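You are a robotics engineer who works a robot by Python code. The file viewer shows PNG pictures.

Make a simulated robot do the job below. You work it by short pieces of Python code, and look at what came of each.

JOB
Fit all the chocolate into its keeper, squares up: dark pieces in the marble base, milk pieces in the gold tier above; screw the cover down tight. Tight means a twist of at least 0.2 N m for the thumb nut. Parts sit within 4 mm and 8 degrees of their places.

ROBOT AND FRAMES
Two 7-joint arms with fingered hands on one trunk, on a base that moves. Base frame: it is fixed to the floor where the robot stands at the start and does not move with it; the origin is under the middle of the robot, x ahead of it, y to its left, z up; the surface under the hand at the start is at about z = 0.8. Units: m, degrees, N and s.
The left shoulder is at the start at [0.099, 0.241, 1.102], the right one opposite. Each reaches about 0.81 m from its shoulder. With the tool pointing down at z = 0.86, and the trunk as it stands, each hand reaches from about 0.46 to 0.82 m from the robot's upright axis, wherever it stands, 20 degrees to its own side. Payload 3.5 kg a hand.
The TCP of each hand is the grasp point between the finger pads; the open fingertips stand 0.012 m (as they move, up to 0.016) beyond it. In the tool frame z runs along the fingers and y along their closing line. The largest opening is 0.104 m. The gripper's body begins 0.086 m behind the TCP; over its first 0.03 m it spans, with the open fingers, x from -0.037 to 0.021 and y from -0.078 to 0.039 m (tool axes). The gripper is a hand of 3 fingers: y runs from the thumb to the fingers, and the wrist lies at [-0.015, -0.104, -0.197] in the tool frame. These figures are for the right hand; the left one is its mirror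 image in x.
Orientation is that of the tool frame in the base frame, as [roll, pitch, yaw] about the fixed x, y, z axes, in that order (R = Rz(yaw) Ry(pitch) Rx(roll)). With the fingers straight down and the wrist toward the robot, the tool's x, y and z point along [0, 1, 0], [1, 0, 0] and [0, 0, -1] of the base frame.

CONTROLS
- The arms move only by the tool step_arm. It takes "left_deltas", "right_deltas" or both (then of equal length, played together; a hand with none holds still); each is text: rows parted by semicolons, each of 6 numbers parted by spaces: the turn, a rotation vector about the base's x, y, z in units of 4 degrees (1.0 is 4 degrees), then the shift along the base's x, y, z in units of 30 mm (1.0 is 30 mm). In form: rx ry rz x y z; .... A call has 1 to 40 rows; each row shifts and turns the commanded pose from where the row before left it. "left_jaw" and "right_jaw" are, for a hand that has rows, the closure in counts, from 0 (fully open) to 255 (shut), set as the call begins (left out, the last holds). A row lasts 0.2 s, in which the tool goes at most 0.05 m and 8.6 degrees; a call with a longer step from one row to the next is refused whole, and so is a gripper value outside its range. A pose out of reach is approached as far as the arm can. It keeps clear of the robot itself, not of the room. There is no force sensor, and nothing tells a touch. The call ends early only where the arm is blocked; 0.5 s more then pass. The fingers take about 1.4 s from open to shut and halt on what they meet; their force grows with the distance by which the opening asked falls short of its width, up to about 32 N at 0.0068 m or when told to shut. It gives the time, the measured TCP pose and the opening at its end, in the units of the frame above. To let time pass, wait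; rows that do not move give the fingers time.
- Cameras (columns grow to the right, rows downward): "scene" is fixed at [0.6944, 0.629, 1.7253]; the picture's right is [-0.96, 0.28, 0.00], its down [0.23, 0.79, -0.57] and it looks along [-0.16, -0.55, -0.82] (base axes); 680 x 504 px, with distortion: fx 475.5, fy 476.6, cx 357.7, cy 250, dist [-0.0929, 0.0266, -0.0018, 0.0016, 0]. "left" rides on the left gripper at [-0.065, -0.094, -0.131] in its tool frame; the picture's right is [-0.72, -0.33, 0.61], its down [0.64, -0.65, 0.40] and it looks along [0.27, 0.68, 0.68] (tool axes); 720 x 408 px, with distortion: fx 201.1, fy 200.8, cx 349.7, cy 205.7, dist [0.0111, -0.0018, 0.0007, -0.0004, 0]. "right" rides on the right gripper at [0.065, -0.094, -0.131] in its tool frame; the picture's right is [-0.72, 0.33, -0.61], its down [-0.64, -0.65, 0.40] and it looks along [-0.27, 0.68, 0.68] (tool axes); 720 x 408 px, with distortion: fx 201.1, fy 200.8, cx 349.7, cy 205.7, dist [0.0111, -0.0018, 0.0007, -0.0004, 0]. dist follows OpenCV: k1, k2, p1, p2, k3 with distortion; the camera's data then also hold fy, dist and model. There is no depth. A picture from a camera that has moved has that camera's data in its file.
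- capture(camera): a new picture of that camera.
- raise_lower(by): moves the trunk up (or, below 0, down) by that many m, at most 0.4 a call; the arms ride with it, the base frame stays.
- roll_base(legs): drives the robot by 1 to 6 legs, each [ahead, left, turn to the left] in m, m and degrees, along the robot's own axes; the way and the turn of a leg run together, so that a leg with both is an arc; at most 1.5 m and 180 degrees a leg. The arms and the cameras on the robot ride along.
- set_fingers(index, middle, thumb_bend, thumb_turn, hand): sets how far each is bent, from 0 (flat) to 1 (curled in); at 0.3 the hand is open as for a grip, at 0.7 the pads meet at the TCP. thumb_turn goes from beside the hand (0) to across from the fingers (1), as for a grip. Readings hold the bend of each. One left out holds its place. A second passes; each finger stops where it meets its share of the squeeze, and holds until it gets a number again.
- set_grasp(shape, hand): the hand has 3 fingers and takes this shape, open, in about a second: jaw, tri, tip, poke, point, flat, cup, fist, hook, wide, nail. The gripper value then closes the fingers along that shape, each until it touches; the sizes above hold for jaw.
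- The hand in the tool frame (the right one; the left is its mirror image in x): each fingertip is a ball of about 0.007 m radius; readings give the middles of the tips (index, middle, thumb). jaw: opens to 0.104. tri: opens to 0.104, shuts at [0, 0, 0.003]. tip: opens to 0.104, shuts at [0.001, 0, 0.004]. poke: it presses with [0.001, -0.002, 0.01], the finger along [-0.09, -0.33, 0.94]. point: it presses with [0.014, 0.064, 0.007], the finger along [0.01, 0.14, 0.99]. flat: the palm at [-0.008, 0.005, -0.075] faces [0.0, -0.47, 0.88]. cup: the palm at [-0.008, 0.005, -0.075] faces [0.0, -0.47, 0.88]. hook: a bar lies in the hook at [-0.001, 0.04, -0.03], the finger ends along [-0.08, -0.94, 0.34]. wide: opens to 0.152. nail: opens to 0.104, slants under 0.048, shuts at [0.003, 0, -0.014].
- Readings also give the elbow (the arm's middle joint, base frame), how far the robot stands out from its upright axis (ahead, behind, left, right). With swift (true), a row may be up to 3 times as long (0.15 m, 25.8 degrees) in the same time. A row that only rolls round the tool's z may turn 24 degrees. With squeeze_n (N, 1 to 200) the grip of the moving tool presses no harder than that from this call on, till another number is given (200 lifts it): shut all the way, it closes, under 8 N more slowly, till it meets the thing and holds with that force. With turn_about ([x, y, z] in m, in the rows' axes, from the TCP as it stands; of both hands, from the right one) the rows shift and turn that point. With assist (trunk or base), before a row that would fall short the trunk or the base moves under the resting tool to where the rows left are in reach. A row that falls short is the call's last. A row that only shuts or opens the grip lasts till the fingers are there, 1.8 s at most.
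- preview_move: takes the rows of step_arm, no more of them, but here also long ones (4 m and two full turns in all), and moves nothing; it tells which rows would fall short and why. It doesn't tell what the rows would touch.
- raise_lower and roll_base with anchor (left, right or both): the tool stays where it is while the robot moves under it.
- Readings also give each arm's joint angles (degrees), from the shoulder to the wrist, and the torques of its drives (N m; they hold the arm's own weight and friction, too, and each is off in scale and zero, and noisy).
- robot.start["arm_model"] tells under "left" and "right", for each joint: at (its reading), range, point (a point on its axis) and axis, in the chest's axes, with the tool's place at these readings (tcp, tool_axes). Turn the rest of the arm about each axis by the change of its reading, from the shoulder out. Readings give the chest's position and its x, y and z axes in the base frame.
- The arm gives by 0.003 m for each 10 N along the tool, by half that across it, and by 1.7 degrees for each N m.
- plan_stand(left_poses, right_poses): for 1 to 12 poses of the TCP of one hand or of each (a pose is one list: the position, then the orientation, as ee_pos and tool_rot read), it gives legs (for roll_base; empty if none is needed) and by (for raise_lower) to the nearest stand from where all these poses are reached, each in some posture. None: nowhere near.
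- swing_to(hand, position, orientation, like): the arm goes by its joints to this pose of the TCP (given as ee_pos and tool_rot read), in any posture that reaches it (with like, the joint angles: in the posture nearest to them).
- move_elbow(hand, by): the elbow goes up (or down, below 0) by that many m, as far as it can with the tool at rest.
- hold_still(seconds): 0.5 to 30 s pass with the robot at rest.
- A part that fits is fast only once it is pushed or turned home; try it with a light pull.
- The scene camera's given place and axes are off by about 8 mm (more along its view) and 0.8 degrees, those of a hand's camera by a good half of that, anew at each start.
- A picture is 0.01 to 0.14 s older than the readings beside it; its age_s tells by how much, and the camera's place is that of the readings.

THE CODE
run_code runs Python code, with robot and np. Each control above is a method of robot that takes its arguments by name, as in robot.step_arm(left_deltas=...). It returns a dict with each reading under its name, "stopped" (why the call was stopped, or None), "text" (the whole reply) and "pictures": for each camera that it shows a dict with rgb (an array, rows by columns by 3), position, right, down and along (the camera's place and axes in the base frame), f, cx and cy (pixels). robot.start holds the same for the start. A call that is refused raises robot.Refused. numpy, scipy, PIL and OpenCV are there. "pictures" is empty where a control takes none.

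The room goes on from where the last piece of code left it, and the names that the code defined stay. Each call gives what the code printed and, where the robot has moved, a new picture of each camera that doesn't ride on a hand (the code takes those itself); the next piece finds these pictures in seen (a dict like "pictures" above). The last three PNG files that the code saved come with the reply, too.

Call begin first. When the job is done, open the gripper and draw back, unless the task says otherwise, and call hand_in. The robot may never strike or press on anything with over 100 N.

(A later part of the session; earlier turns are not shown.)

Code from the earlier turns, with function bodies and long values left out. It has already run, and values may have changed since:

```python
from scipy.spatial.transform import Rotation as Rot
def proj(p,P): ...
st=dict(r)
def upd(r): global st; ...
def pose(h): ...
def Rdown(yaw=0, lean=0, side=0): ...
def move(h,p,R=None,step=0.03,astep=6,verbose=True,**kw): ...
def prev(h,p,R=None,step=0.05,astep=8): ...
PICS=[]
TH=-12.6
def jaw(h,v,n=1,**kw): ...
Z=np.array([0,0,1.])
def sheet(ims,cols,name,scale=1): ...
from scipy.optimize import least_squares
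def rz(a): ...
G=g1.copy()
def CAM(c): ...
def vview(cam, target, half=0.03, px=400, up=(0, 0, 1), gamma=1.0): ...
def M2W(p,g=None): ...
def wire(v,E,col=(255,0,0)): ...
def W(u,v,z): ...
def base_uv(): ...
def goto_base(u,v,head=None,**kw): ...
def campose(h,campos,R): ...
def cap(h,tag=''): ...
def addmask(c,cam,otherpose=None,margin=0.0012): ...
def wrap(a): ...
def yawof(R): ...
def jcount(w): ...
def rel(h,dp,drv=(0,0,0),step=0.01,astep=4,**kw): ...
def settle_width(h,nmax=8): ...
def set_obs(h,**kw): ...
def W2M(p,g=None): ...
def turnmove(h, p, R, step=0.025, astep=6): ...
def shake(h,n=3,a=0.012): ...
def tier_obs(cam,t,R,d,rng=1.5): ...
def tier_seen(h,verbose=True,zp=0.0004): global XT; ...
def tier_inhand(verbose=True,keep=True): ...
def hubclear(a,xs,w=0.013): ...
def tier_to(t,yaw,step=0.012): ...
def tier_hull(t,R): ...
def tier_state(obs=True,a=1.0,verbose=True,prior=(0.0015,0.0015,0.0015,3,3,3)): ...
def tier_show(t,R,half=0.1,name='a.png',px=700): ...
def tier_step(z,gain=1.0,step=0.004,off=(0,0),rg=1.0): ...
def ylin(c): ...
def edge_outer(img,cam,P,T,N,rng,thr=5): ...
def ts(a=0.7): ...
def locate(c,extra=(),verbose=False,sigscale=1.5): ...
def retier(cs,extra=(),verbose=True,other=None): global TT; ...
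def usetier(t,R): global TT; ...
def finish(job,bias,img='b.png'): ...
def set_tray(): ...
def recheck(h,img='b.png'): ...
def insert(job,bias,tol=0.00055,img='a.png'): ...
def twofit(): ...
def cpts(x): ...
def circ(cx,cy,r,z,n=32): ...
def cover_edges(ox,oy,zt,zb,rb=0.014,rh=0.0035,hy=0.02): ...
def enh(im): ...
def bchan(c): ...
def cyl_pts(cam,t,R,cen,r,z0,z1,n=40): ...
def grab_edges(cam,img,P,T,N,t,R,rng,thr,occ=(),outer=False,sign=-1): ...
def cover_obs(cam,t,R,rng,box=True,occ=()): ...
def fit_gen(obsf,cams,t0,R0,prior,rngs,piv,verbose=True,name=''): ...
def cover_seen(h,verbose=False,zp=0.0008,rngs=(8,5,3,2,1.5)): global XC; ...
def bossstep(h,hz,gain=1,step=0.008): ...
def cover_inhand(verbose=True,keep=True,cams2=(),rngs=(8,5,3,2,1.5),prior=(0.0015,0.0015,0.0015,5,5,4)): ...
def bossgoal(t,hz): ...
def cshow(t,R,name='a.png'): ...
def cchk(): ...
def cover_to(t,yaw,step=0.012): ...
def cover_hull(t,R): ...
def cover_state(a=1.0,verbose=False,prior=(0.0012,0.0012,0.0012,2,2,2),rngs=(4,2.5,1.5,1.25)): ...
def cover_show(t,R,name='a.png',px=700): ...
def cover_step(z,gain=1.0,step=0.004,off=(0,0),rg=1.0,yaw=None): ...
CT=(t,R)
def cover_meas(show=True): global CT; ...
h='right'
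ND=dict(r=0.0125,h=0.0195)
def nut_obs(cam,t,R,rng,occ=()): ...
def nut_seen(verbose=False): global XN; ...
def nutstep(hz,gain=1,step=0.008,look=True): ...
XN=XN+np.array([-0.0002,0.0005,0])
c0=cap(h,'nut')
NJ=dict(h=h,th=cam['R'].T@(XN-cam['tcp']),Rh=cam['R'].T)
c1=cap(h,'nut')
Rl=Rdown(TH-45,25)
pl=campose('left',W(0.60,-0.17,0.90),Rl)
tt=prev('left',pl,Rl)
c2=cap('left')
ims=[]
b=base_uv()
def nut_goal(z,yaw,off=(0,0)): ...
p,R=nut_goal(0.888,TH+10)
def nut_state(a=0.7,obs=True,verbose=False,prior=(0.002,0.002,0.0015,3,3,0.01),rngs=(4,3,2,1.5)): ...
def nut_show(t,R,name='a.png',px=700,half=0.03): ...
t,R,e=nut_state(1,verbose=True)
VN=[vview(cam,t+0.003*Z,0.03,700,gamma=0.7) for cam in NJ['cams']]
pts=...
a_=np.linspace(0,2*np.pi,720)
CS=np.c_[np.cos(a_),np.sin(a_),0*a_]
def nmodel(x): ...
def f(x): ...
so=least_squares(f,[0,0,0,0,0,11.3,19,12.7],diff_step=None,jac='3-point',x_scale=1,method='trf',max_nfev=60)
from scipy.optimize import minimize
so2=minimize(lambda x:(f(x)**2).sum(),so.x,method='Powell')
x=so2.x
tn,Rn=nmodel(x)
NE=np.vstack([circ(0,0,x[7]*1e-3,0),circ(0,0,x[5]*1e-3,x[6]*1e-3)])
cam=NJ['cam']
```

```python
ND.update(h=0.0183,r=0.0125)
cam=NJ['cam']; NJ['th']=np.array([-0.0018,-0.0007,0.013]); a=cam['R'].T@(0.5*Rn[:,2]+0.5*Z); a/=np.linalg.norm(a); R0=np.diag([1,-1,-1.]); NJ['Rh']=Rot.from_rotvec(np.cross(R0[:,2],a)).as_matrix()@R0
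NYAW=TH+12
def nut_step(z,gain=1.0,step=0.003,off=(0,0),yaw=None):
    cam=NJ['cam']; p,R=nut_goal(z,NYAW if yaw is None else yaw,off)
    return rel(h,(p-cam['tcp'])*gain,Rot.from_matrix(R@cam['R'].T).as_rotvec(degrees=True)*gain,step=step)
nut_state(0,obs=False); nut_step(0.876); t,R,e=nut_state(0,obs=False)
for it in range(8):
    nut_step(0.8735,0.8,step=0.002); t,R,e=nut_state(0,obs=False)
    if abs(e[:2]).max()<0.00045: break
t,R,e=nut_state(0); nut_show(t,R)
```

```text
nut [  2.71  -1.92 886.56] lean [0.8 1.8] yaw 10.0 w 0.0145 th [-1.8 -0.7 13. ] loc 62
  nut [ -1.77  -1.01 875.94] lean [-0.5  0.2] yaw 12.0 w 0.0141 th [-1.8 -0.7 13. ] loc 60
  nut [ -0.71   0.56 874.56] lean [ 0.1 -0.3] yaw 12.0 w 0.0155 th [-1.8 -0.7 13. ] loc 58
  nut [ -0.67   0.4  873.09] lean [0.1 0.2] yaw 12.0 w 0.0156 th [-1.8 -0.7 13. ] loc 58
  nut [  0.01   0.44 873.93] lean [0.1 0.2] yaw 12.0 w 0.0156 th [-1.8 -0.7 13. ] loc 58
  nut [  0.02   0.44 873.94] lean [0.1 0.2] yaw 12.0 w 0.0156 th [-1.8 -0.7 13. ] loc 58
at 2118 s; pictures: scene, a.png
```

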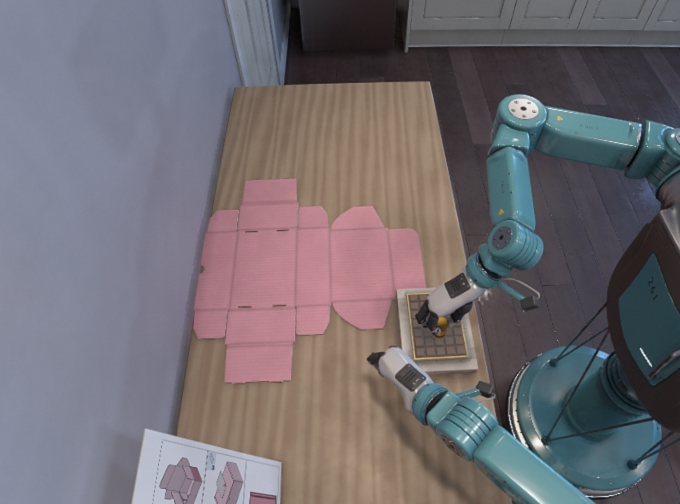

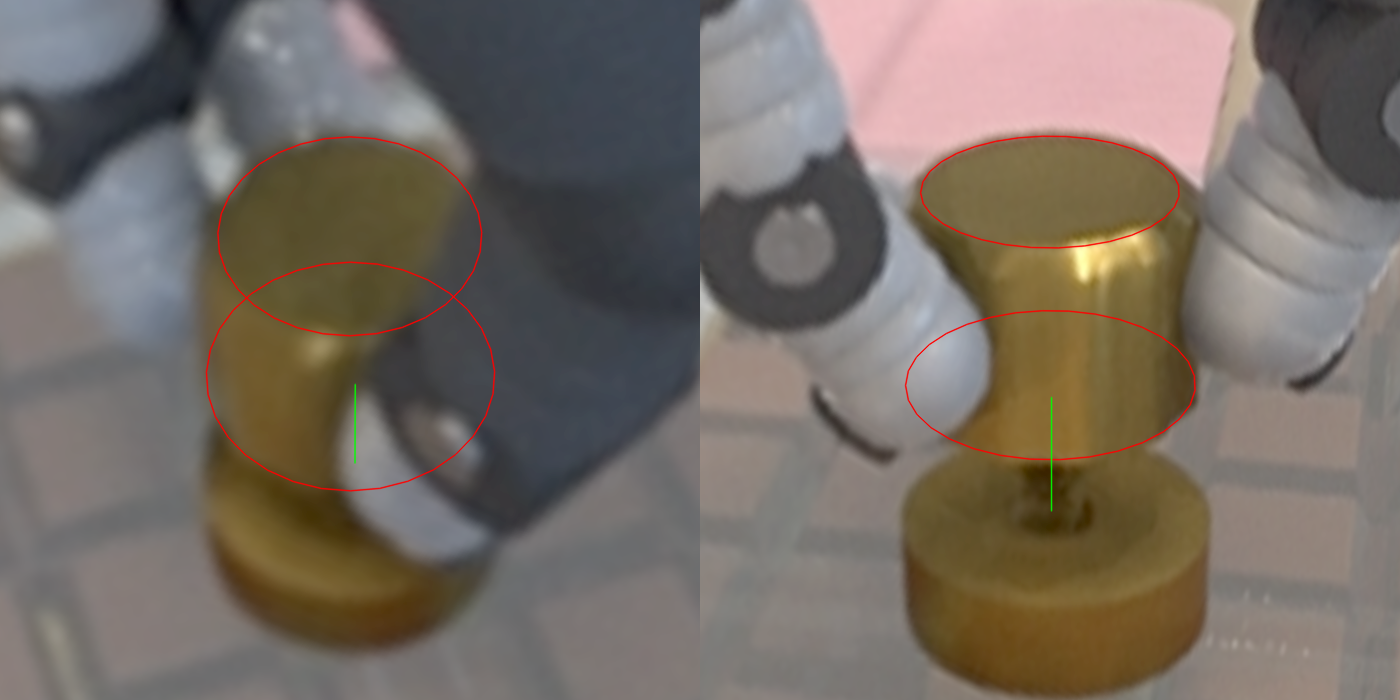

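```python
def nut_top(c2,z0):
    # height of the nut's underside from the far arc of its top face, taking it to be on the rod's axis
    cam=CAM(c2); cam['mask']=np.zeros((408,720),bool); img=ylin(cam); z=z0; du=0
    for rng in(5,3,2,1.5):
        t=M2W([0,0.02,z]); cp=cam['position']-t; az=np.arctan2(cp[1],cp[0])+np.pi; a=az+np.radians(np.linspace(-35,35,15))
        N=np.c_[np.cos(a),np.sin(a),0*a]; T=np.c_[-np.sin(a),np.cos(a),0*a]; P=t+0.0183*Z+0.0109*N
        q,n,ok,b=edge_outer(img,cam,P,T,N,rng,thr=4)
        if ok.sum()<4: return np.nan
        J=((proj(cam,P+0.001*Z)-proj(cam,P))*n).sum(1); z+=0.001*np.median((((q-proj(cam,P))*n).sum(1)/J)[ok])
    return z
def nst():
    t,R,e=nut_state(0); z=nut_top(PICS[NJ['cams'][1]['id']],e[2]); print('     seen z %.1f'%(z*1e3),'torques',st['right_joint torques']); return t,R,e,z
OFF=(0,-0.0003)
t,R,e,z=nst()
for zt in(0.871,0.869,0.867,0.865):
    nut_step(zt,1,step=0.001,off=OFF); t,R,e,z=nst()
    if z>zt+0.0018: print('stopped?'); break
nut_show(t,R)
```

```text
nut [  0.02   0.44 873.93] lean [0.1 0.2] yaw 12.0 w 0.0156 th [-1.8 -0.7 13. ] loc 58
     seen z 873.8 torques [13.51, 1.13, 8.1, -0.13, -0.63, 0.04, 0.13]
  nut [  0.08  -2.33 871.07] lean [-0.  -0.2] yaw 12.0 w 0.0156 th [-1.8 -0.7 13. ] loc 58
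     seen z 872.5 torques [12.77, 0.37, 7.46, -0.43, -0.68, 0.12, 0.11]
  nut [  0.32  -0.02 868.84] lean [ 0.  -0.2] yaw 11.9 w 0.0156 th [-1.8 -0.7 13. ] loc 58
     seen z 869.5 torques [12.71, 0.22, 7.68, -0.54, -0.74, 0.1, 0.13]
  nut [ -0.18  -0.33 868.55] lean [-0.5  0.3] yaw 12.0 w 0.0155 th [-1.8 -0.7 13. ] loc 58
     seen z 868.9 torques [12.35, 0.38, 7.73, -0.57, -0.65, 0.14, 0.05]
stopped?
at 2120 s; pictures: scene, a.png
```

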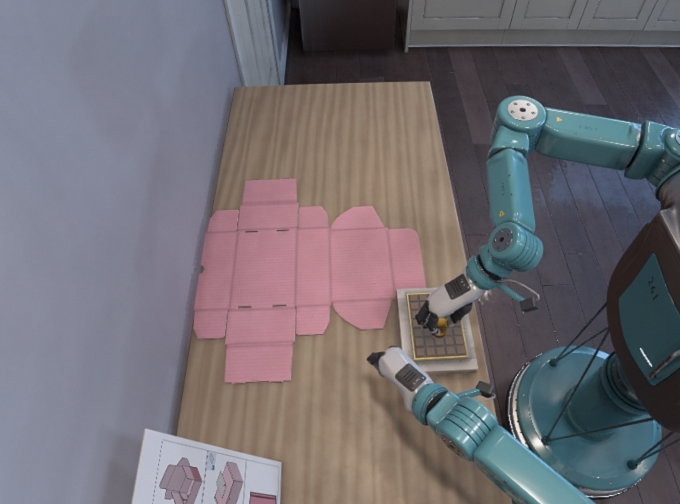

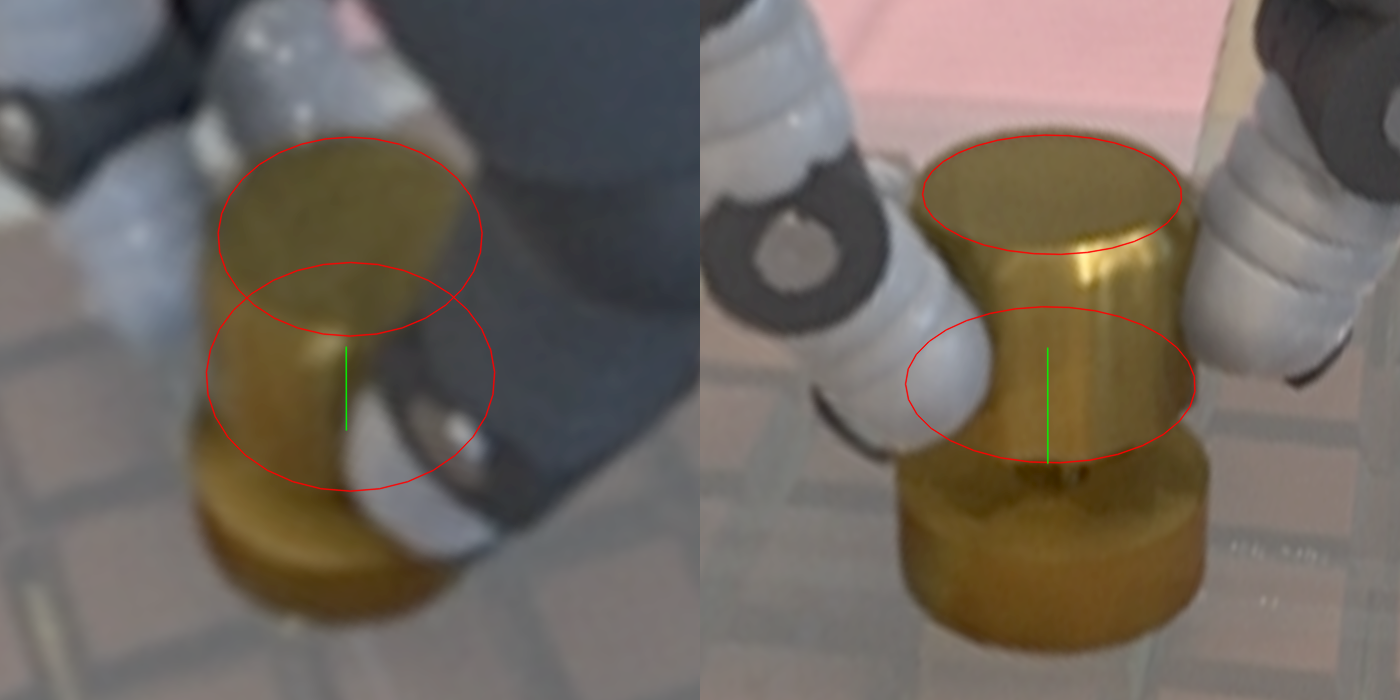

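```python
zs=[]
for k in range(5):
    rel(h,[0,0,-0.0011],step=0.0011); t,R,e,z=nst(); zs.append(z)
    if st['right_joint torques'][0]<10.8 or z<0.862: break
nut_show(t,R)
```

```text
nut [ -0.14  -0.39 867.54] lean [-0.5  0.3] yaw 12.0 w 0.0155 th [-1.8 -0.7 13. ] loc 58
     seen z 867.6 torques [12.54, 0.56, 7.68, -0.33, -0.64, 0.16, 0.13]
  nut [  0.17   0.64 865.85] lean [-0.5  0.3] yaw 11.9 w 0.0155 th [-1.8 -0.7 13. ] loc 57
     seen z 866.0 torques [12.64, -0.03, 7.56, -0.35, -0.66, 0.15, 0.21]
  nut [  0.15   0.37 863.96] lean [-0.4  0.3] yaw 11.9 w 0.0155 th [-1.8 -0.7 13. ] loc 58
     seen z 864.5 torques [13.23, 0.89, 8.22, 0.25, -0.82, 0.38, 0.17]
  nut [  0.07   0.4  864.03] lean [-0.5  0.3] yaw 11.9 w 0.0155 th [-1.8 -0.7 13. ] loc 58
     seen z 864.5 torques [12.36, 0.66, 8.0, 0.58, -0.37, 0.07, 0.12]
  nut [  0.14   0.43 863.72] lean [-0.5  0.3] yaw 11.9 w 0.0155 th [-1.8 -0.7 13. ] loc 58
     seen z 864.5 torques [11.58, -0.06, 7.45, -0.22, -0.44, 0.18, 0.07]
at 2122 s; pictures: scene, a.png
```

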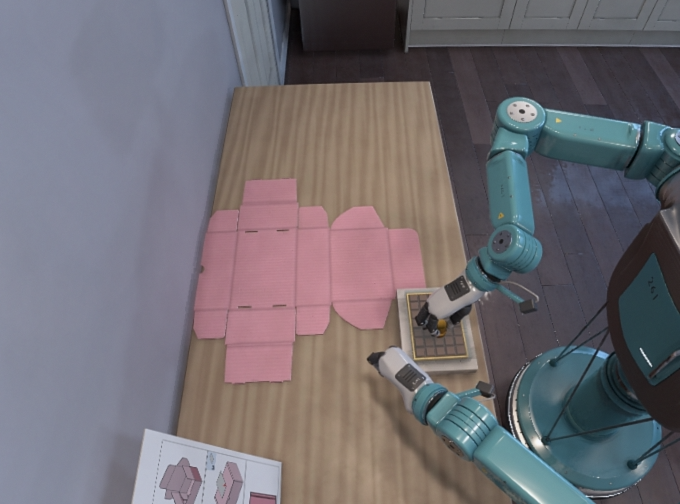

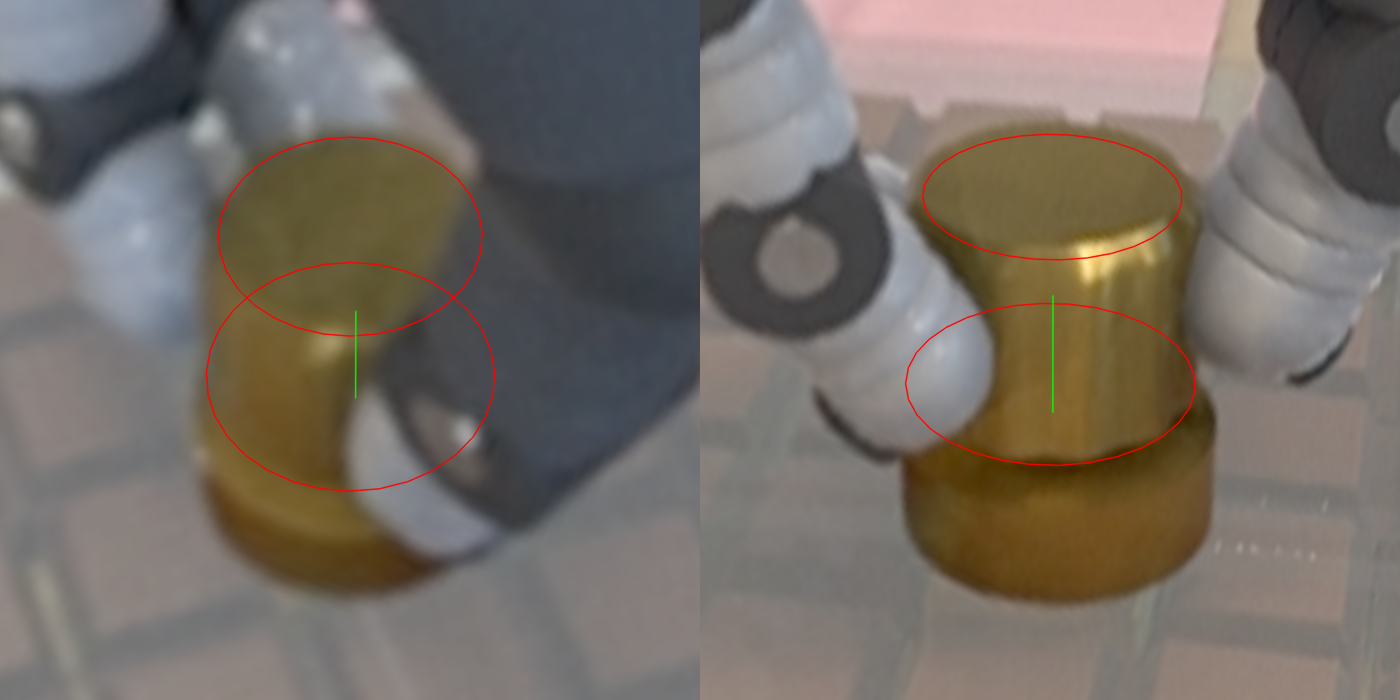

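```python
set_obs('left',du=-0.01,dv=0.255,dz=0.125,yaw=55,lean=30)
def twist(deg,dz=0.0,astep=5,**kw):
    p,R=pose(h); about=R@NJ['th']; n=max(1,int(np.ceil(abs(deg)/astep)))
    rows='; '.join(['0 0 %.4f 0 0 %.5f'%(deg/n/4,dz/n/0.03)]*n)
    t=robot.preview_move(right_deltas=rows)['text']
    if 'every row' not in t: raise RuntimeError(t[:300])
    o=upd(robot.step_arm(right_deltas=rows,turn_about=[float(v) for v in about],**kw)); return o
t,R,e,z=nst()
for k in range(2):
    twist(-30,-0.0003); t,R,e,z=nst(); print('   tips',st['right_fingertips'])
nut_show(t,R)
```

```text
nut [  0.1    0.44 863.53] lean [-0.5  0.3] yaw 11.9 w 0.0156 th [-1.8 -0.7 13. ] loc 58
     seen z nan torques [10.82, 0.29, 6.26, -0.52, -0.27, 0.04, 0.08]
  nut [  0.11   0.17 863.29] lean [-0.2  0.1] yaw -17.6 w 0.0136 th [-1.8 -0.7 13. ] loc 63
     seen z 858.4 torques [10.03, 0.4, 5.7, 0.01, 0.12, -0.54, 0.01]
   tips [[0.01, 0.0114, 0.0043], [-0.0084, 0.0165, 0.0031], [-0.0012, -0.0169, 0.0033]]
  nut [ -0.35  -0.27 863.22] lean [-0.2  0.2] yaw -47.5 w 0.0136 th [-1.8 -0.7 13. ] loc 66
     seen z 864.3 torques [10.24, -0.56, 5.24, -0.07, 0.69, -0.35, -0.09]
   tips [[0.0087, 0.0123, 0.0047], [-0.0091, 0.0157, 0.003], [0.0019, -0.0171, 0.0026]]
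at 2128 s; pictures: scene, a.png
```

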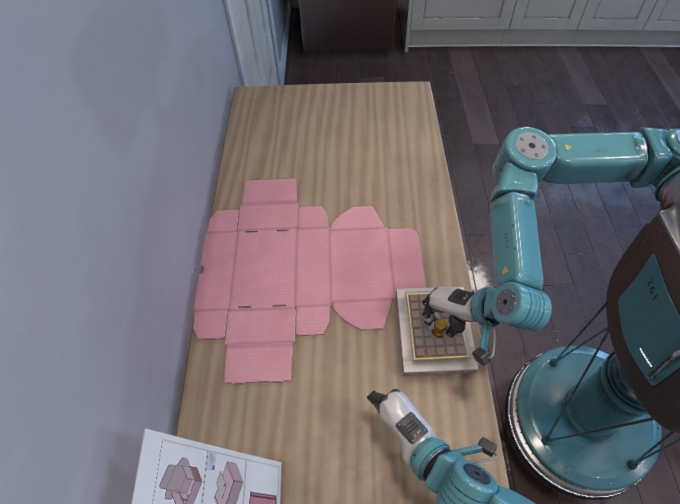

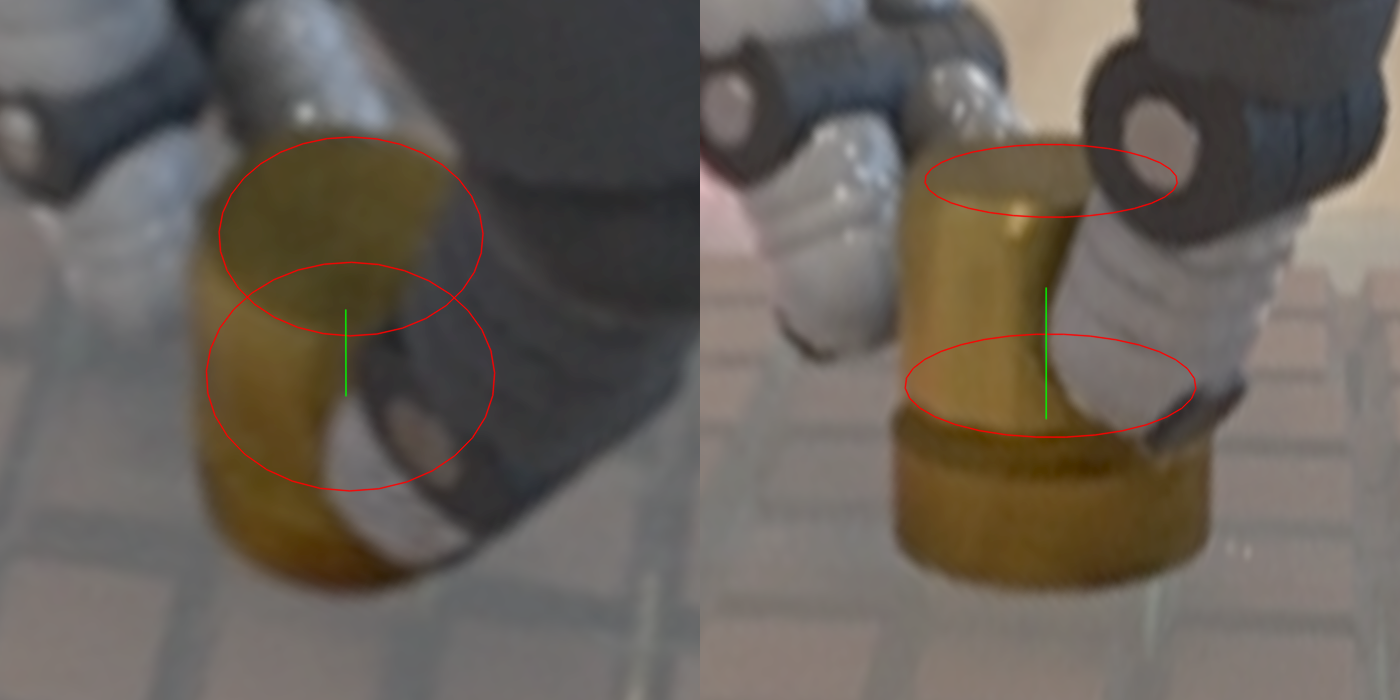

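```python
NZ=0.8643; NJ['th']=np.array([-0.0009,-0.0002,0.013]); NJ['Rh']=np.diag([1,-1,-1.]); TURN=60; LOG=[]
def hand_on_axis(z,yaw,tol=0.0007,nmax=4,step=0.003):
    for it in range(nmax+1):
        c1=cap(h,'nut'); locate(c1,[cover_hull(*CT)]); cam=CAM(c1); NJ['cam']=cam; e=W2M(cam['tcp']+cam['R']@NJ['th'])-[0,0.02,z]
        if abs(e).max()<tol*(1+0.15*it) or it==nmax: break
        nut_step(z,1 if it==0 else 0.8,step=step,yaw=yaw)
    return e,c1
def nut_look():
    global NZ
    c2=cap('left','nut'); locate(c2,[cover_hull(*CT)]); z=nut_top(c2,NZ)
    if np.isfinite(z) and abs(z-NZ)<0.003: NZ=z
    return c2,z
def regrip(y1=105,N=10):
    rel(h,[0,0,0.0012],step=0.0012); jaw(h,jcount(0.040)); upd(robot.hold_still(seconds=0.3))
    y=wrap(yawof(pose(h)[1])-TH); twist(15-y,astep=8); c2,z=nut_look()
    twist(y1-15,astep=8); e,c1=hand_on_axis(NZ,TH+y1)
    jaw(h,255,squeeze_n=N); upd(robot.hold_still(seconds=0.7)); w=settle_width(h)
    print('turned %d: nut z %.2f'%(TURN,z*1e3),'grip off',np.round(e*1e3,1),'w %.1f'%(w*1e3),'marble nz',np.round(c2['nz'][:3]*1e3,1),np.round(np.degrees(c2['nz'][5]),2)); LOG.append((TURN,z)); return c2
def stroke(total=150,parts=5,dz=-0.0006,press=0.0012):
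    global TURN
    if press: rel(h,[0,0,-press],step=0.0012)
    for k in range(parts):
        twist(-total/parts,dz/parts); TURN+=total/parts
        c1=cap(h,'nut'); locate(c1,[cover_hull(*CT)]); cam=CAM(c1); e=W2M(cam['tcp']+cam['R']@NJ['th'])-[0,0.02,0]; tp=np.array(st['right_fingertips'])
        print('   yaw %.0f'%wrap(yawof(cam['R'])-TH),np.round(e*1e3,1),'tips x',np.round(tp[:,0]*1e3,1),'z',np.round(tp[:,2]*1e3,1),'w %.1f'%(st['right_width']*1e3),'tq',st['right_joint torques'][4:],'nz %.2f'%np.degrees(c1['nz'][5]))
ims=[]
for k in range(2):
    c2=regrip(); ims.append(vview(CAM(c2),M2W([0,0.02,0.866]),0.025,500,gamma=0.7)['rgb']); stroke()
c2=regrip(); ims.append(vview(CAM(c2),M2W([0,0.02,0.866]),0.025,500,gamma=0.7)['rgb']); sheet(ims,3,'a.png')
```

```text
Traceback (most recent call last):
  File "code187", line 28, in <module>
    c2=regrip(); ims.append(vview(CAM(c2),M2W([0,0.02,0.866]),0.025,500,gamma=0.7)['rgb']); stroke()
  File "code187", line 14, in regrip
    rel(h,[0,0,0.0012],step=0.0012); jaw(h,jcount(0.040)); upd(robot.hold_still(seconds=0.3))
                                                               ~~~~~~~~~~~~~~~~^^^^^^^^^^^^^
Refused: 0.3 is not a number from 0.5 to 30
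at 2130 s; pictures: scene
```

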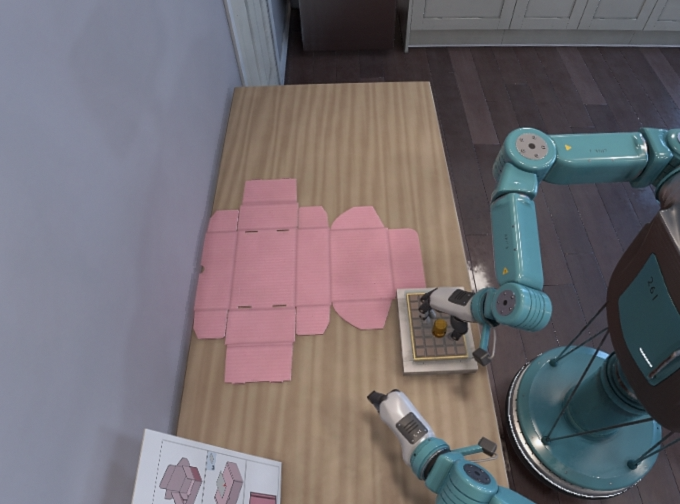

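```python
def regrip(y1=105,N=10,lift=0.0012):
    if st['right_width']<0.03:
        if lift: rel(h,[0,0,lift],step=0.0012)
        jaw(h,jcount(0.040)); upd(robot.hold_still(seconds=0.5))
    y=wrap(yawof(pose(h)[1])-TH); twist(15-y,astep=8); c2,z=nut_look()
    if abs(y1-15)>1: twist(y1-15,astep=8)
    e,c1=hand_on_axis(NZ,TH+y1)
    jaw(h,255,squeeze_n=N); upd(robot.hold_still(seconds=0.7)); w=settle_width(h)
    print('turned %d: nut z %.2f'%(TURN,z*1e3),'grip off',np.round(e*1e3,1),'w %.1f'%(w*1e3),'marble nz',np.round(c2['nz'][:3]*1e3,1),np.round(np.degrees(c2['nz'][5]),2)); LOG.append((TURN,z)); return c2
ims=[]
for k in range(2):
    c2=regrip(); ims.append(vview(CAM(c2),M2W([0,0.02,0.866]),0.025,500,gamma=0.7)['rgb']); stroke()
c2=regrip(); ims.append(vview(CAM(c2),M2W([0,0.02,0.866]),0.025,500,gamma=0.7)['rgb']); sheet(ims,3,'a.png')
```

```text
turned 60: nut z nan grip off [-0.1  0.3 -0.5] w 16.8 marble nz [ 0.3 -0.8  0.8] 0.11
   yaw 75 [  0.1  -0.6 863.3] tips x [ 9.2 -9.1 -0.1] z [4.2 4.5 2.5] w 16.9 tq [0.22, 0.6, 0.08] nz 0.01
   yaw 45 [  0.1  -0.6 862.6] tips x [ 9.2 -9.1 -0.1] z [4.2 4.5 2.5] w 18.1 tq [-0.39, 0.1, -0.01] nz 0.03
   yaw 15 [ -0.3  -0.8 862.7] tips x [ 9.2 -9.1 -0.1] z [4.2 4.5 2.5] w 17.2 tq [-0.49, -0.33, 0.04] nz 0.09
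   yaw -15 [ -0.3  -1.3 862.6] tips x [ 9.2 -9.2  1.7] z [4.2 4.4 3.2] w 16.9 tq [-0.68, -1.16, 0.03] nz -0.01
   yaw -45 [ -1.   -0.8 862.7] tips x [ 9.2 -9.   1.7] z [4.2 3.  3.2] w 16.9 tq [-0.41, -1.24, 0.03] nz 0.19
turned 210: nut z nan grip off [ 0.8 -0.2 -0.5] w 18.4 marble nz [ 0.3 -0.2  0.5] 0.08
   yaw 75 [ -0.6   0.  863.9] tips x [ 8.9 -9.8 -0.6] z [3.  3.8 2.8] w 17.1 tq [0.78, 0.34, 0.29] nz 0.05
   yaw 45 [ -0.3   0.2 863.1] tips x [ 9.1 -9.8  1.2] z [4.4 4.8 2.3] w 18.6 tq [0.24, 0.52, 0.19] nz 0.04
   yaw 15 [ -0.7   0.1 863.6] tips x [ 9.  -9.8 -0.3] z [3.7 4.1 3.7] w 17.7 tq [-0.44, -0.05, 0.13] nz 0.11
   yaw -15 [ -0.4  -0.1 863.3] tips x [ 9.  -7.7  1.1] z [3.7 3.9 2.9] w 17.2 tq [-0.18, -0.43, 0.13] nz 0.10
   yaw -46 [ -0.8  -0.1 863.3] tips x [ 9.  -7.7  1.1] z [3.7 3.9 2.9] w 17.1 tq [0.3, -0.75, 0.02] nz 0.08
turned 360: nut z nan grip off [-0.2  0.4 -0.9] w 16.2 marble nz [-0.  -1.3  0.4] 0.12
at 2180 s; pictures: scene, a.png
```

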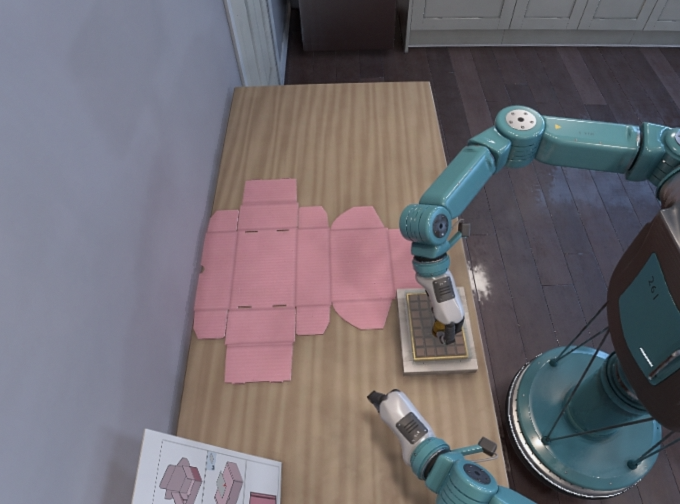

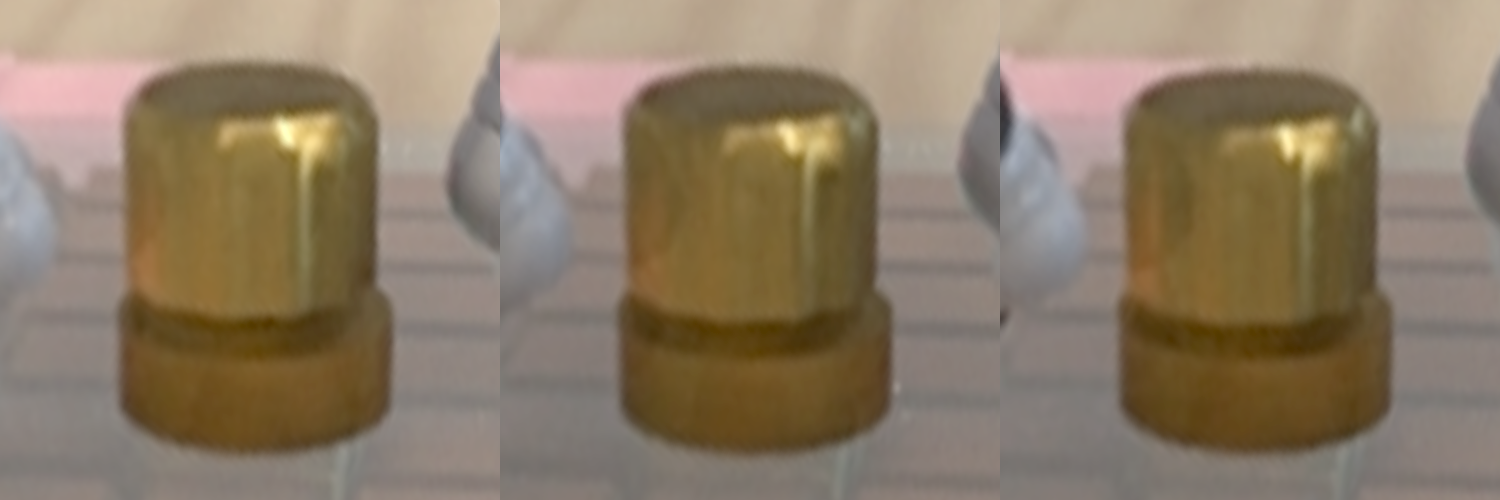

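```python
NUTP=[]
def nv(c2,half=0.025,px=500):
    return vview(CAM(c2),M2W([0,0.02,0.866]),half,px,gamma=0.8)['rgb']
for i in range(2):
    stroke()
    NZ-=0.0005
    c2=regrip()
    NUTP.append((TURN,c2))
sheet([nv(c) for _,c in NUTP[-2:]],2,'a.png')
print(NZ)
```

```text
yaw 75 [ -0.4  -0.5 863.6] tips x [ 9.5 -9.   0. ] z [3.5 4.7 3. ] w 16.1 tq [-0.57, 0.27, -0.06] nz 0.01
   yaw 45 [ -0.3   0.6 863.1] tips x [ 9.5 -7.6 -1.8] z [3.5 4.1 3.4] w 15.8 tq [-0.48, -0.35, -0.03] nz 0.03
   yaw 15 [  0.    0.4 863.1] tips x [ 9.5 -7.6 -1.2] z [3.5 4.1 2.7] w 15.7 tq [-0.43, -0.87, 0.03] nz 0.10
   yaw -15 [  0.8   0.1 862.8] tips x [ 9.5 -7.6 -0.5] z [3.5 4.1 2.7] w 15.4 tq [-0.23, -1.17, -0.04] nz 0.07
   yaw -45 [  0.8  -0.5 863.2] tips x [ 9.5 -8.  -0.5] z [3.5 3.  2.7] w 15.3 tq [-0.02, -1.58, 0.02] nz 0.14
turned 510: nut z nan grip off [ 0.1 -0.2  0.1] w 20.1 marble nz [ 0.  -1.3 -0. ] 0.09
   yaw 75 [ -0.7  -0.4 862.9] tips x [ 7.9 -9.2  1.6] z [3.  3.8 3.1] w 20.1 tq [0.01, 0.19, 0.08] nz 0.02
   yaw 45 [  0.   -0.5 862.8] tips x [ 8.9 -9.2  1.6] z [4.  3.8 3.1] w 18.7 tq [-0.67, -0.13, 0.03] nz 0.02
   yaw 15 [ -0.   -0.4 862.9] tips x [ 8.9 -8.6  1.6] z [4.  2.9 3.1] w 18.2 tq [-0.95, -0.93, 0.02] nz 0.04
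   yaw -15 [ -0.   -0.5 863.1] tips x [ 8.9 -8.6  1.6] z [4.  2.9 3.1] w 17.4 tq [-0.36, -1.41, -0.04] nz 0.09
   yaw -45 [  0.2  -0.2 863.8] tips x [ 8.9 -8.6  1.6] z [4.  2.9 3.1] w 17.6 tq [-0.54, -1.78, 0.07] nz 0.14
turned 660: nut z nan grip off [0.5 0.2 0.2] w 18.8 marble nz [ 0.  -0.6 -0.2] 0.12
0.8633000000000001
at 2218 s; pictures: scene, a.png
```

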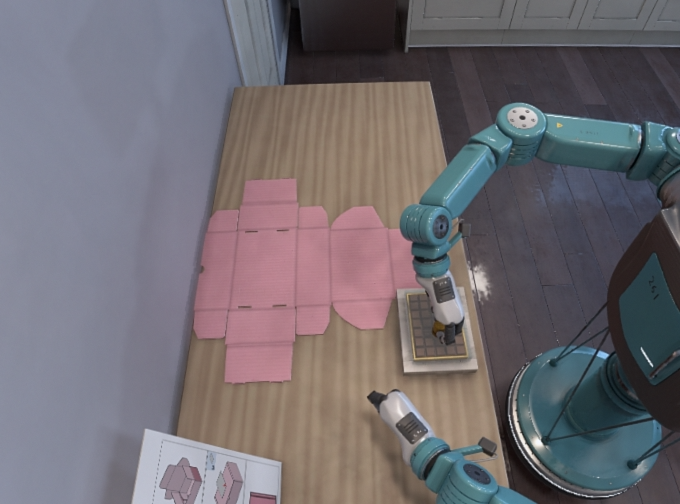

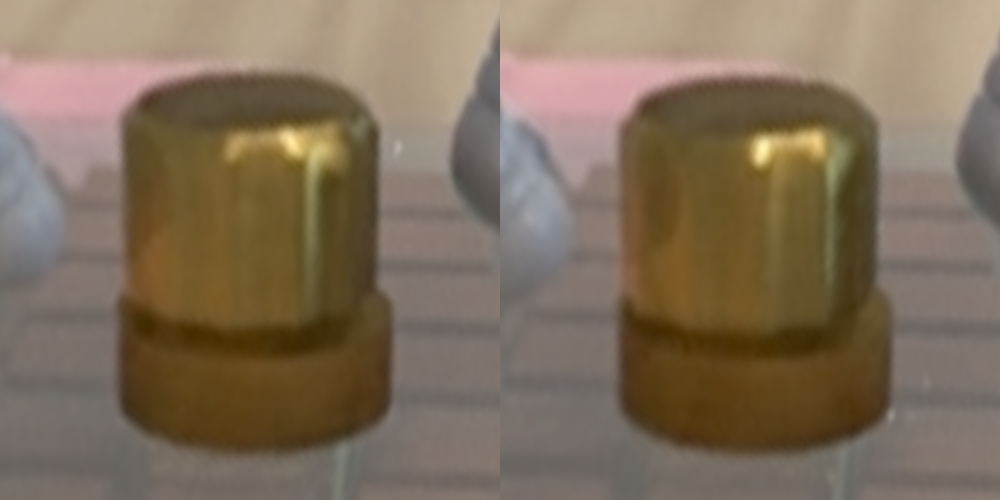

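```python
NZ=0.8627
for i in range(2):
    stroke()
    NZ-=0.0004
    c2=regrip()
    NUTP.append((TURN,c2))
sheet([nv(c) for _,c in NUTP[-4:]],2,'a.png')
print(NZ)
```

```text
yaw 75 [  0.4  -0.2 862. ] tips x [ 9.1 -9.2 -0.2] z [4.5 3.  3.4] w 18.6 tq [-0.17, 0.86, 0.03] nz 0.03
   yaw 45 [  0.7   0.  861.6] tips x [ 9.1 -8.8  1.6] z [4.3 3.  2. ] w 20.0 tq [-0.58, 0.19, 0.08] nz 0.08
   yaw 15 [  0.1  -0.3 862.3] tips x [ 9.3 -9.1 -0.6] z [2.9 3.4 2.7] w 19.7 tq [-0.72, -0.41, 0.09] nz 0.11
   yaw -15 [  0.1  -0.2 861.2] tips x [ 8.8 -9.5  0.1] z [3.9 4.6 3. ] w 18.0 tq [-0.02, -0.88, 0.04] nz 0.12
   yaw -45 [  0.2  -0.2 861.3] tips x [ 8.8 -9.5 -0.7] z [3.9 4.6 3.2] w 17.9 tq [-0.02, -1.29, 0.01] nz 0.13
turned 810: nut z nan grip off [-0.3 -0.  -0.5] w 17.8 marble nz [-0.8 -0.5 -1.1] 0.05
   yaw 75 [ -0.3  -0.5 861.8] tips x [ 9.2 -8.2 -0.5] z [3.7 3.5 2.3] w 19.1 tq [0.12, -0.15, 0.06] nz 0.02
   yaw 45 [  0.1  -0.3 861.6] tips x [ 9.2 -9.9  0.1] z [3.7 4.1 3.6] w 19.5 tq [-0.43, -0.05, 0.06] nz 0.03
   yaw 15 [  0.1  -0.8 861.8] tips x [ 9.2 -8.6  0.1] z [3.7 4.1 3.6] w 18.2 tq [-0.3, -0.48, -0.02] nz 0.07
   yaw -15 [  0.   -1.1 862.3] tips x [10.2 -8.6  0.1] z [4.5 4.1 3.6] w 17.1 tq [-0.51, -0.79, 0.13] nz -0.00
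   yaw -45 [ -0.8  -1.3 861.8] tips x [ 9.1 -8.6  0.2] z [3.7 4.1 3.4] w 16.2 tq [-0.24, -1.34, 0.01] nz 0.12
turned 960: nut z nan grip off [-0.1  0.4 -0.9] w 17.2 marble nz [-0.3 -0.4 -0.4] 0.06
0.8619000000000001
at 2258 s; pictures: scene, a.png
```

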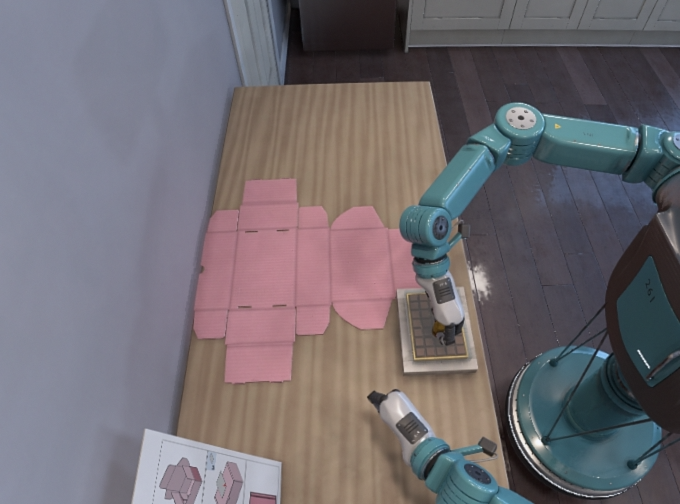

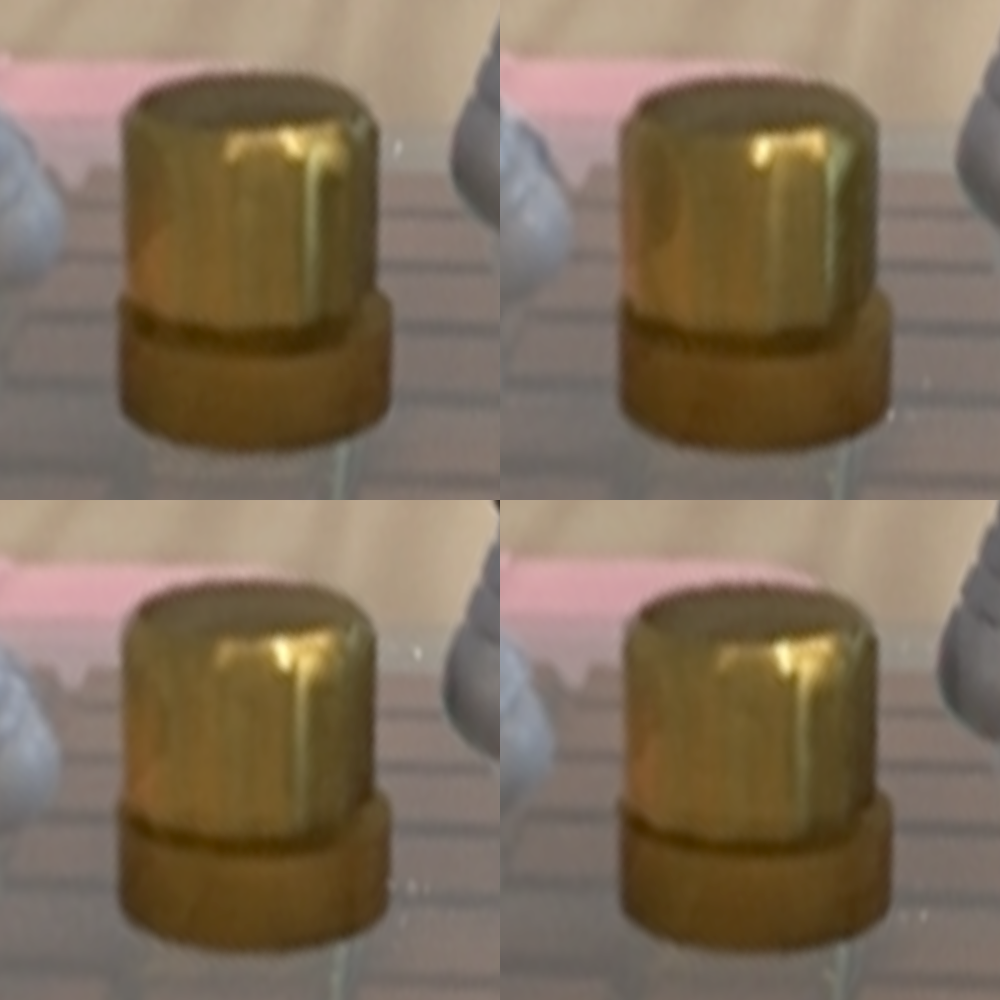

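```python
def stroke2(total=150,parts=6,dz=-0.0004,press=0.001,lim=0.7):
    global TURN
    if press: rel(h,[0,0,-press],step=0.0012)
    pics=[]
    for k in range(parts):
        twist(-total/parts,dz/parts); TURN+=total/parts
        c1=cap(h,'nut'); locate(c1,[cover_hull(*CT)]); cam=CAM(c1); e=W2M(cam['tcp']+cam['R']@NJ['th'])-[0,0.02,0]; tp=np.array(st['right_fingertips'])
        c2=cap('left','nut'); locate(c2,[cover_hull(*CT)]); pics.append((c1,c2))
        y1,y2=np.degrees(c1['nz'][5]),np.degrees(c2['nz'][5])
        print('   yaw %.1f'%wrap(yawof(cam['R'])-TH),np.round(e*1e3,1),'tips x',np.round(tp[:,0]*1e3,1),'z',np.round(tp[:,2]*1e3,1),'w %.1f'%(st['right_width']*1e3),'tq',st['right_joint torques'][4:],'nz %.2f %.2f'%(y1,y2))
        if abs(y1)>lim or abs(y2)>lim: print('marble turned; stop'); break
    return pics
P_=stroke2()
NZ-=0.0004
c2=regrip(); NUTP.append((TURN,c2))
sheet([nv(c) for _,c in NUTP[-2:]],2,'a.png')
print(NZ)
```

```text
yaw 80.3 [ -0.3   0.6 860.5] tips x [ 8.1 -8.7  0.6] z [4.6 4.2 3.6] w 16.8 tq [-0.51, 0.47, -0.01] nz 0.01 0.05
   yaw 55.1 [ -0.5   0.8 860.3] tips x [ 8.1 -8.3 -1.3] z [4.6 4.7 3.9] w 16.8 tq [-0.27, -0.14, 0.05] nz 0.07 0.05
   yaw 30.3 [ -0.    0.2 860.3] tips x [ 9.7 -8.8  0.2] z [2.2 4.5 3.1] w 17.6 tq [-0.43, -0.72, 0.05] nz 0.06 0.05
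   yaw 5.4 [  0.2  -0.1 859.9] tips x [ 9.7 -8.8  0.2] z [2.2 4.5 3.1] w 17.7 tq [-0.29, -0.96, 0.04] nz 0.16 0.05
   yaw -19.8 [  0.1  -0.3 860.1] tips x [ 8.6 -8.8  1. ] z [4.9 4.5 3.6] w 16.6 tq [-0.02, -0.74, -0.07] nz 0.01 0.08
   yaw -44.7 [  0.4  -0.6 860.1] tips x [ 8.6 -8.8  0.8] z [4.9 4.5 3.1] w 17.9 tq [0.05, -1.6, 0.01] nz 0.18 0.08
turned 1110: nut z nan grip off [-0.2 -0.3 -0.4] w 16.1 marble nz [ 0.2 -0.4  0.2] 0.08
0.8615000000000002
at 2277 s; pictures: scene, a.png
```

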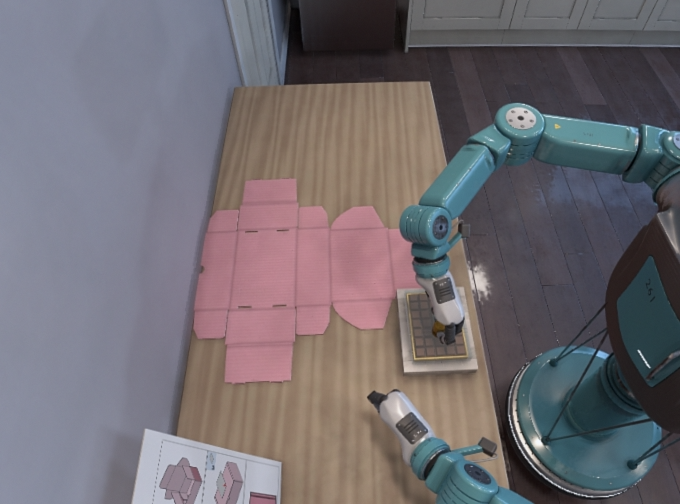

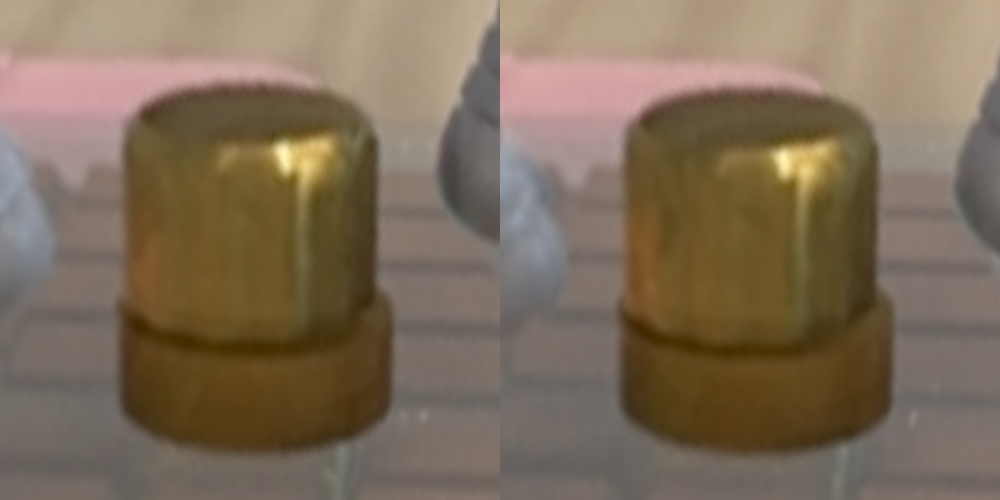

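```python
P_=stroke2()
NZ-=0.0003
c2=regrip(); NUTP.append((TURN,c2))
sheet([nv(c) for _,c in NUTP[-2:]],2,'a.png')
print(NZ)
```

```text
yaw 79.9 [ -0.6   1.  860.9] tips x [ 9.1 -8.1 -1. ] z [4.1 3.4 2.9] w 15.4 tq [-0.04, 0.38, 0.06] nz -0.01 0.06
   yaw 55.1 [ -0.5   1.1 860.4] tips x [ 8.9 -8.9 -0.2] z [4.6 4.3 3.4] w 17.3 tq [-0.21, 0.24, 0.13] nz 0.05 0.08
   yaw 30.0 [  0.8   1.1 860.7] tips x [ 8.7 -7.9 -0.2] z [4.2 4.  3.4] w 15.5 tq [-0.47, -0.7, 0.0] nz 0.07 0.07
   yaw 5.1 [  0.6   0.4 860.6] tips x [ 8.8 -9.3 -0.2] z [3.4 3.9 3.4] w 16.3 tq [-0.34, -0.93, -0.06] nz 0.08 0.06
   yaw -19.9 [  0.8  -0.1 860.7] tips x [ 8.8 -9.3  0.2] z [3.4 3.9 2.4] w 16.8 tq [-0.06, -1.43, -0.01] nz 0.07 0.05
   yaw -45.0 [  1.2  -0.3 860.3] tips x [ 9.2 -9.3  0.2] z [3.7 3.9 2.4] w 17.6 tq [-0.02, -1.46, 0.02] nz 0.08 0.05
turned 1260: nut z nan grip off [ 0.4 -0.4  0.5] w 19.3 marble nz [-0.3 -0.6 -0.3] 0.1
0.8612000000000002
at 2296 s; pictures: scene, a.png
```

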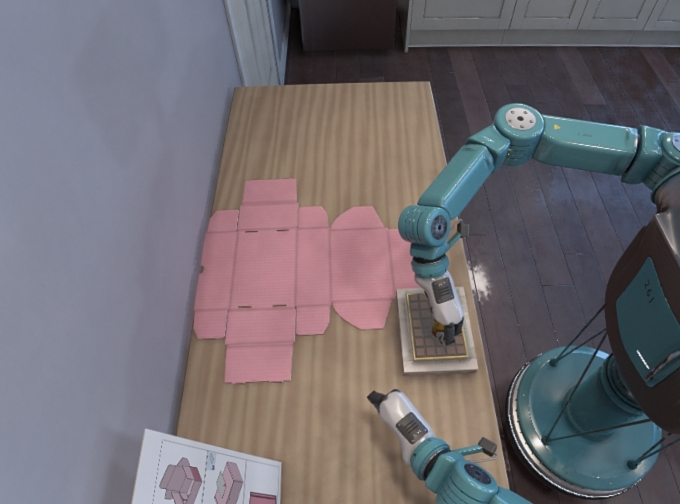

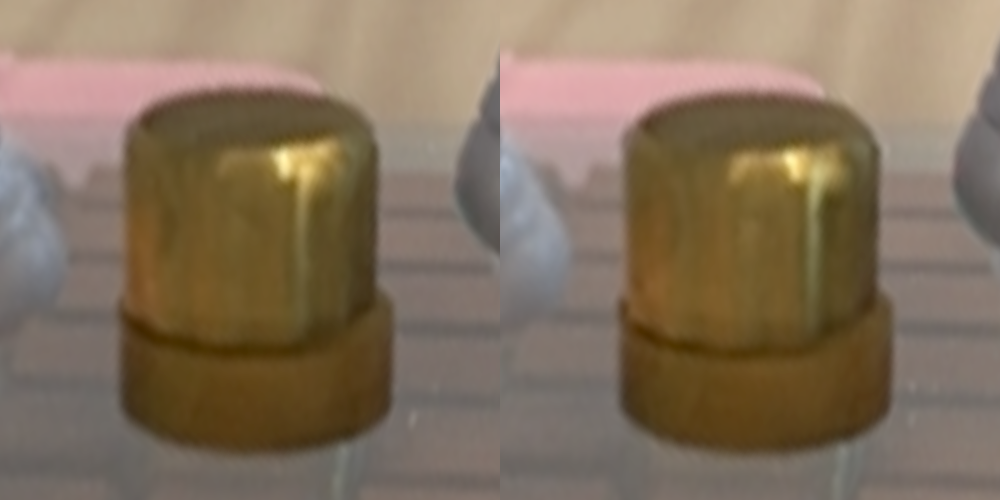

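```python
P_=stroke2()
sheet([vview(CAM(c2_),M2W([0,0.02,0.866]),0.03,400,gamma=0.8)['rgb'] for _,c2_ in P_],3,'b.png')
NZ-=0.0002
c2=regrip(); NUTP.append((TURN,c2))
sheet([nv(c) for _,c in NUTP[-2:]],2,'a.png')
print(NZ)
```

```text
yaw 79.8 [  0.8  -0.4 862. ] tips x [ 8.8 -7.4 -0.5] z [3.3 3.7 3.3] w 19.0 tq [-0.22, 0.81, 0.02] nz 0.06 0.07
   yaw 55.0 [  0.7  -0.2 861.4] tips x [ 9.6 -8.2 -0.5] z [4.3 4.2 3.3] w 18.7 tq [-0.59, 0.6, 0.05] nz 0.06 0.10
   yaw 30.1 [  0.5  -0.6 862.1] tips x [ 9.6 -8.2 -0.4] z [4.3 4.2 3.3] w 18.6 tq [-0.88, -0.29, 0.1] nz 0.06 0.09
   yaw 4.7 [  0.7  -0.5 860.9] tips x [ 9.6 -8.6 -0.4] z [4.3 2.9 3.3] w 18.7 tq [-0.85, -0.54, 0.01] nz 0.05 0.08
   yaw -20.2 [  0.9  -0.8 861.3] tips x [ 9.6 -8.6 -0.4] z [4.3 2.9 3.3] w 18.3 tq [-0.85, -0.88, 0.04] nz 0.08 0.08
   yaw -45.0 [  0.2  -1.  861.4] tips x [ 8.9 -8.6  0.9] z [3.7 2.9 2.6] w 17.3 tq [-0.62, -1.23, 0.1] nz 0.11 0.10
turned 1410: nut z nan grip off [ 0.1 -0.2 -0.3] w 16.4 marble nz [-0.2 -0.5 -0.1] 0.1
0.8610000000000002
at 2316 s; pictures: scene, b.png, a.png
```

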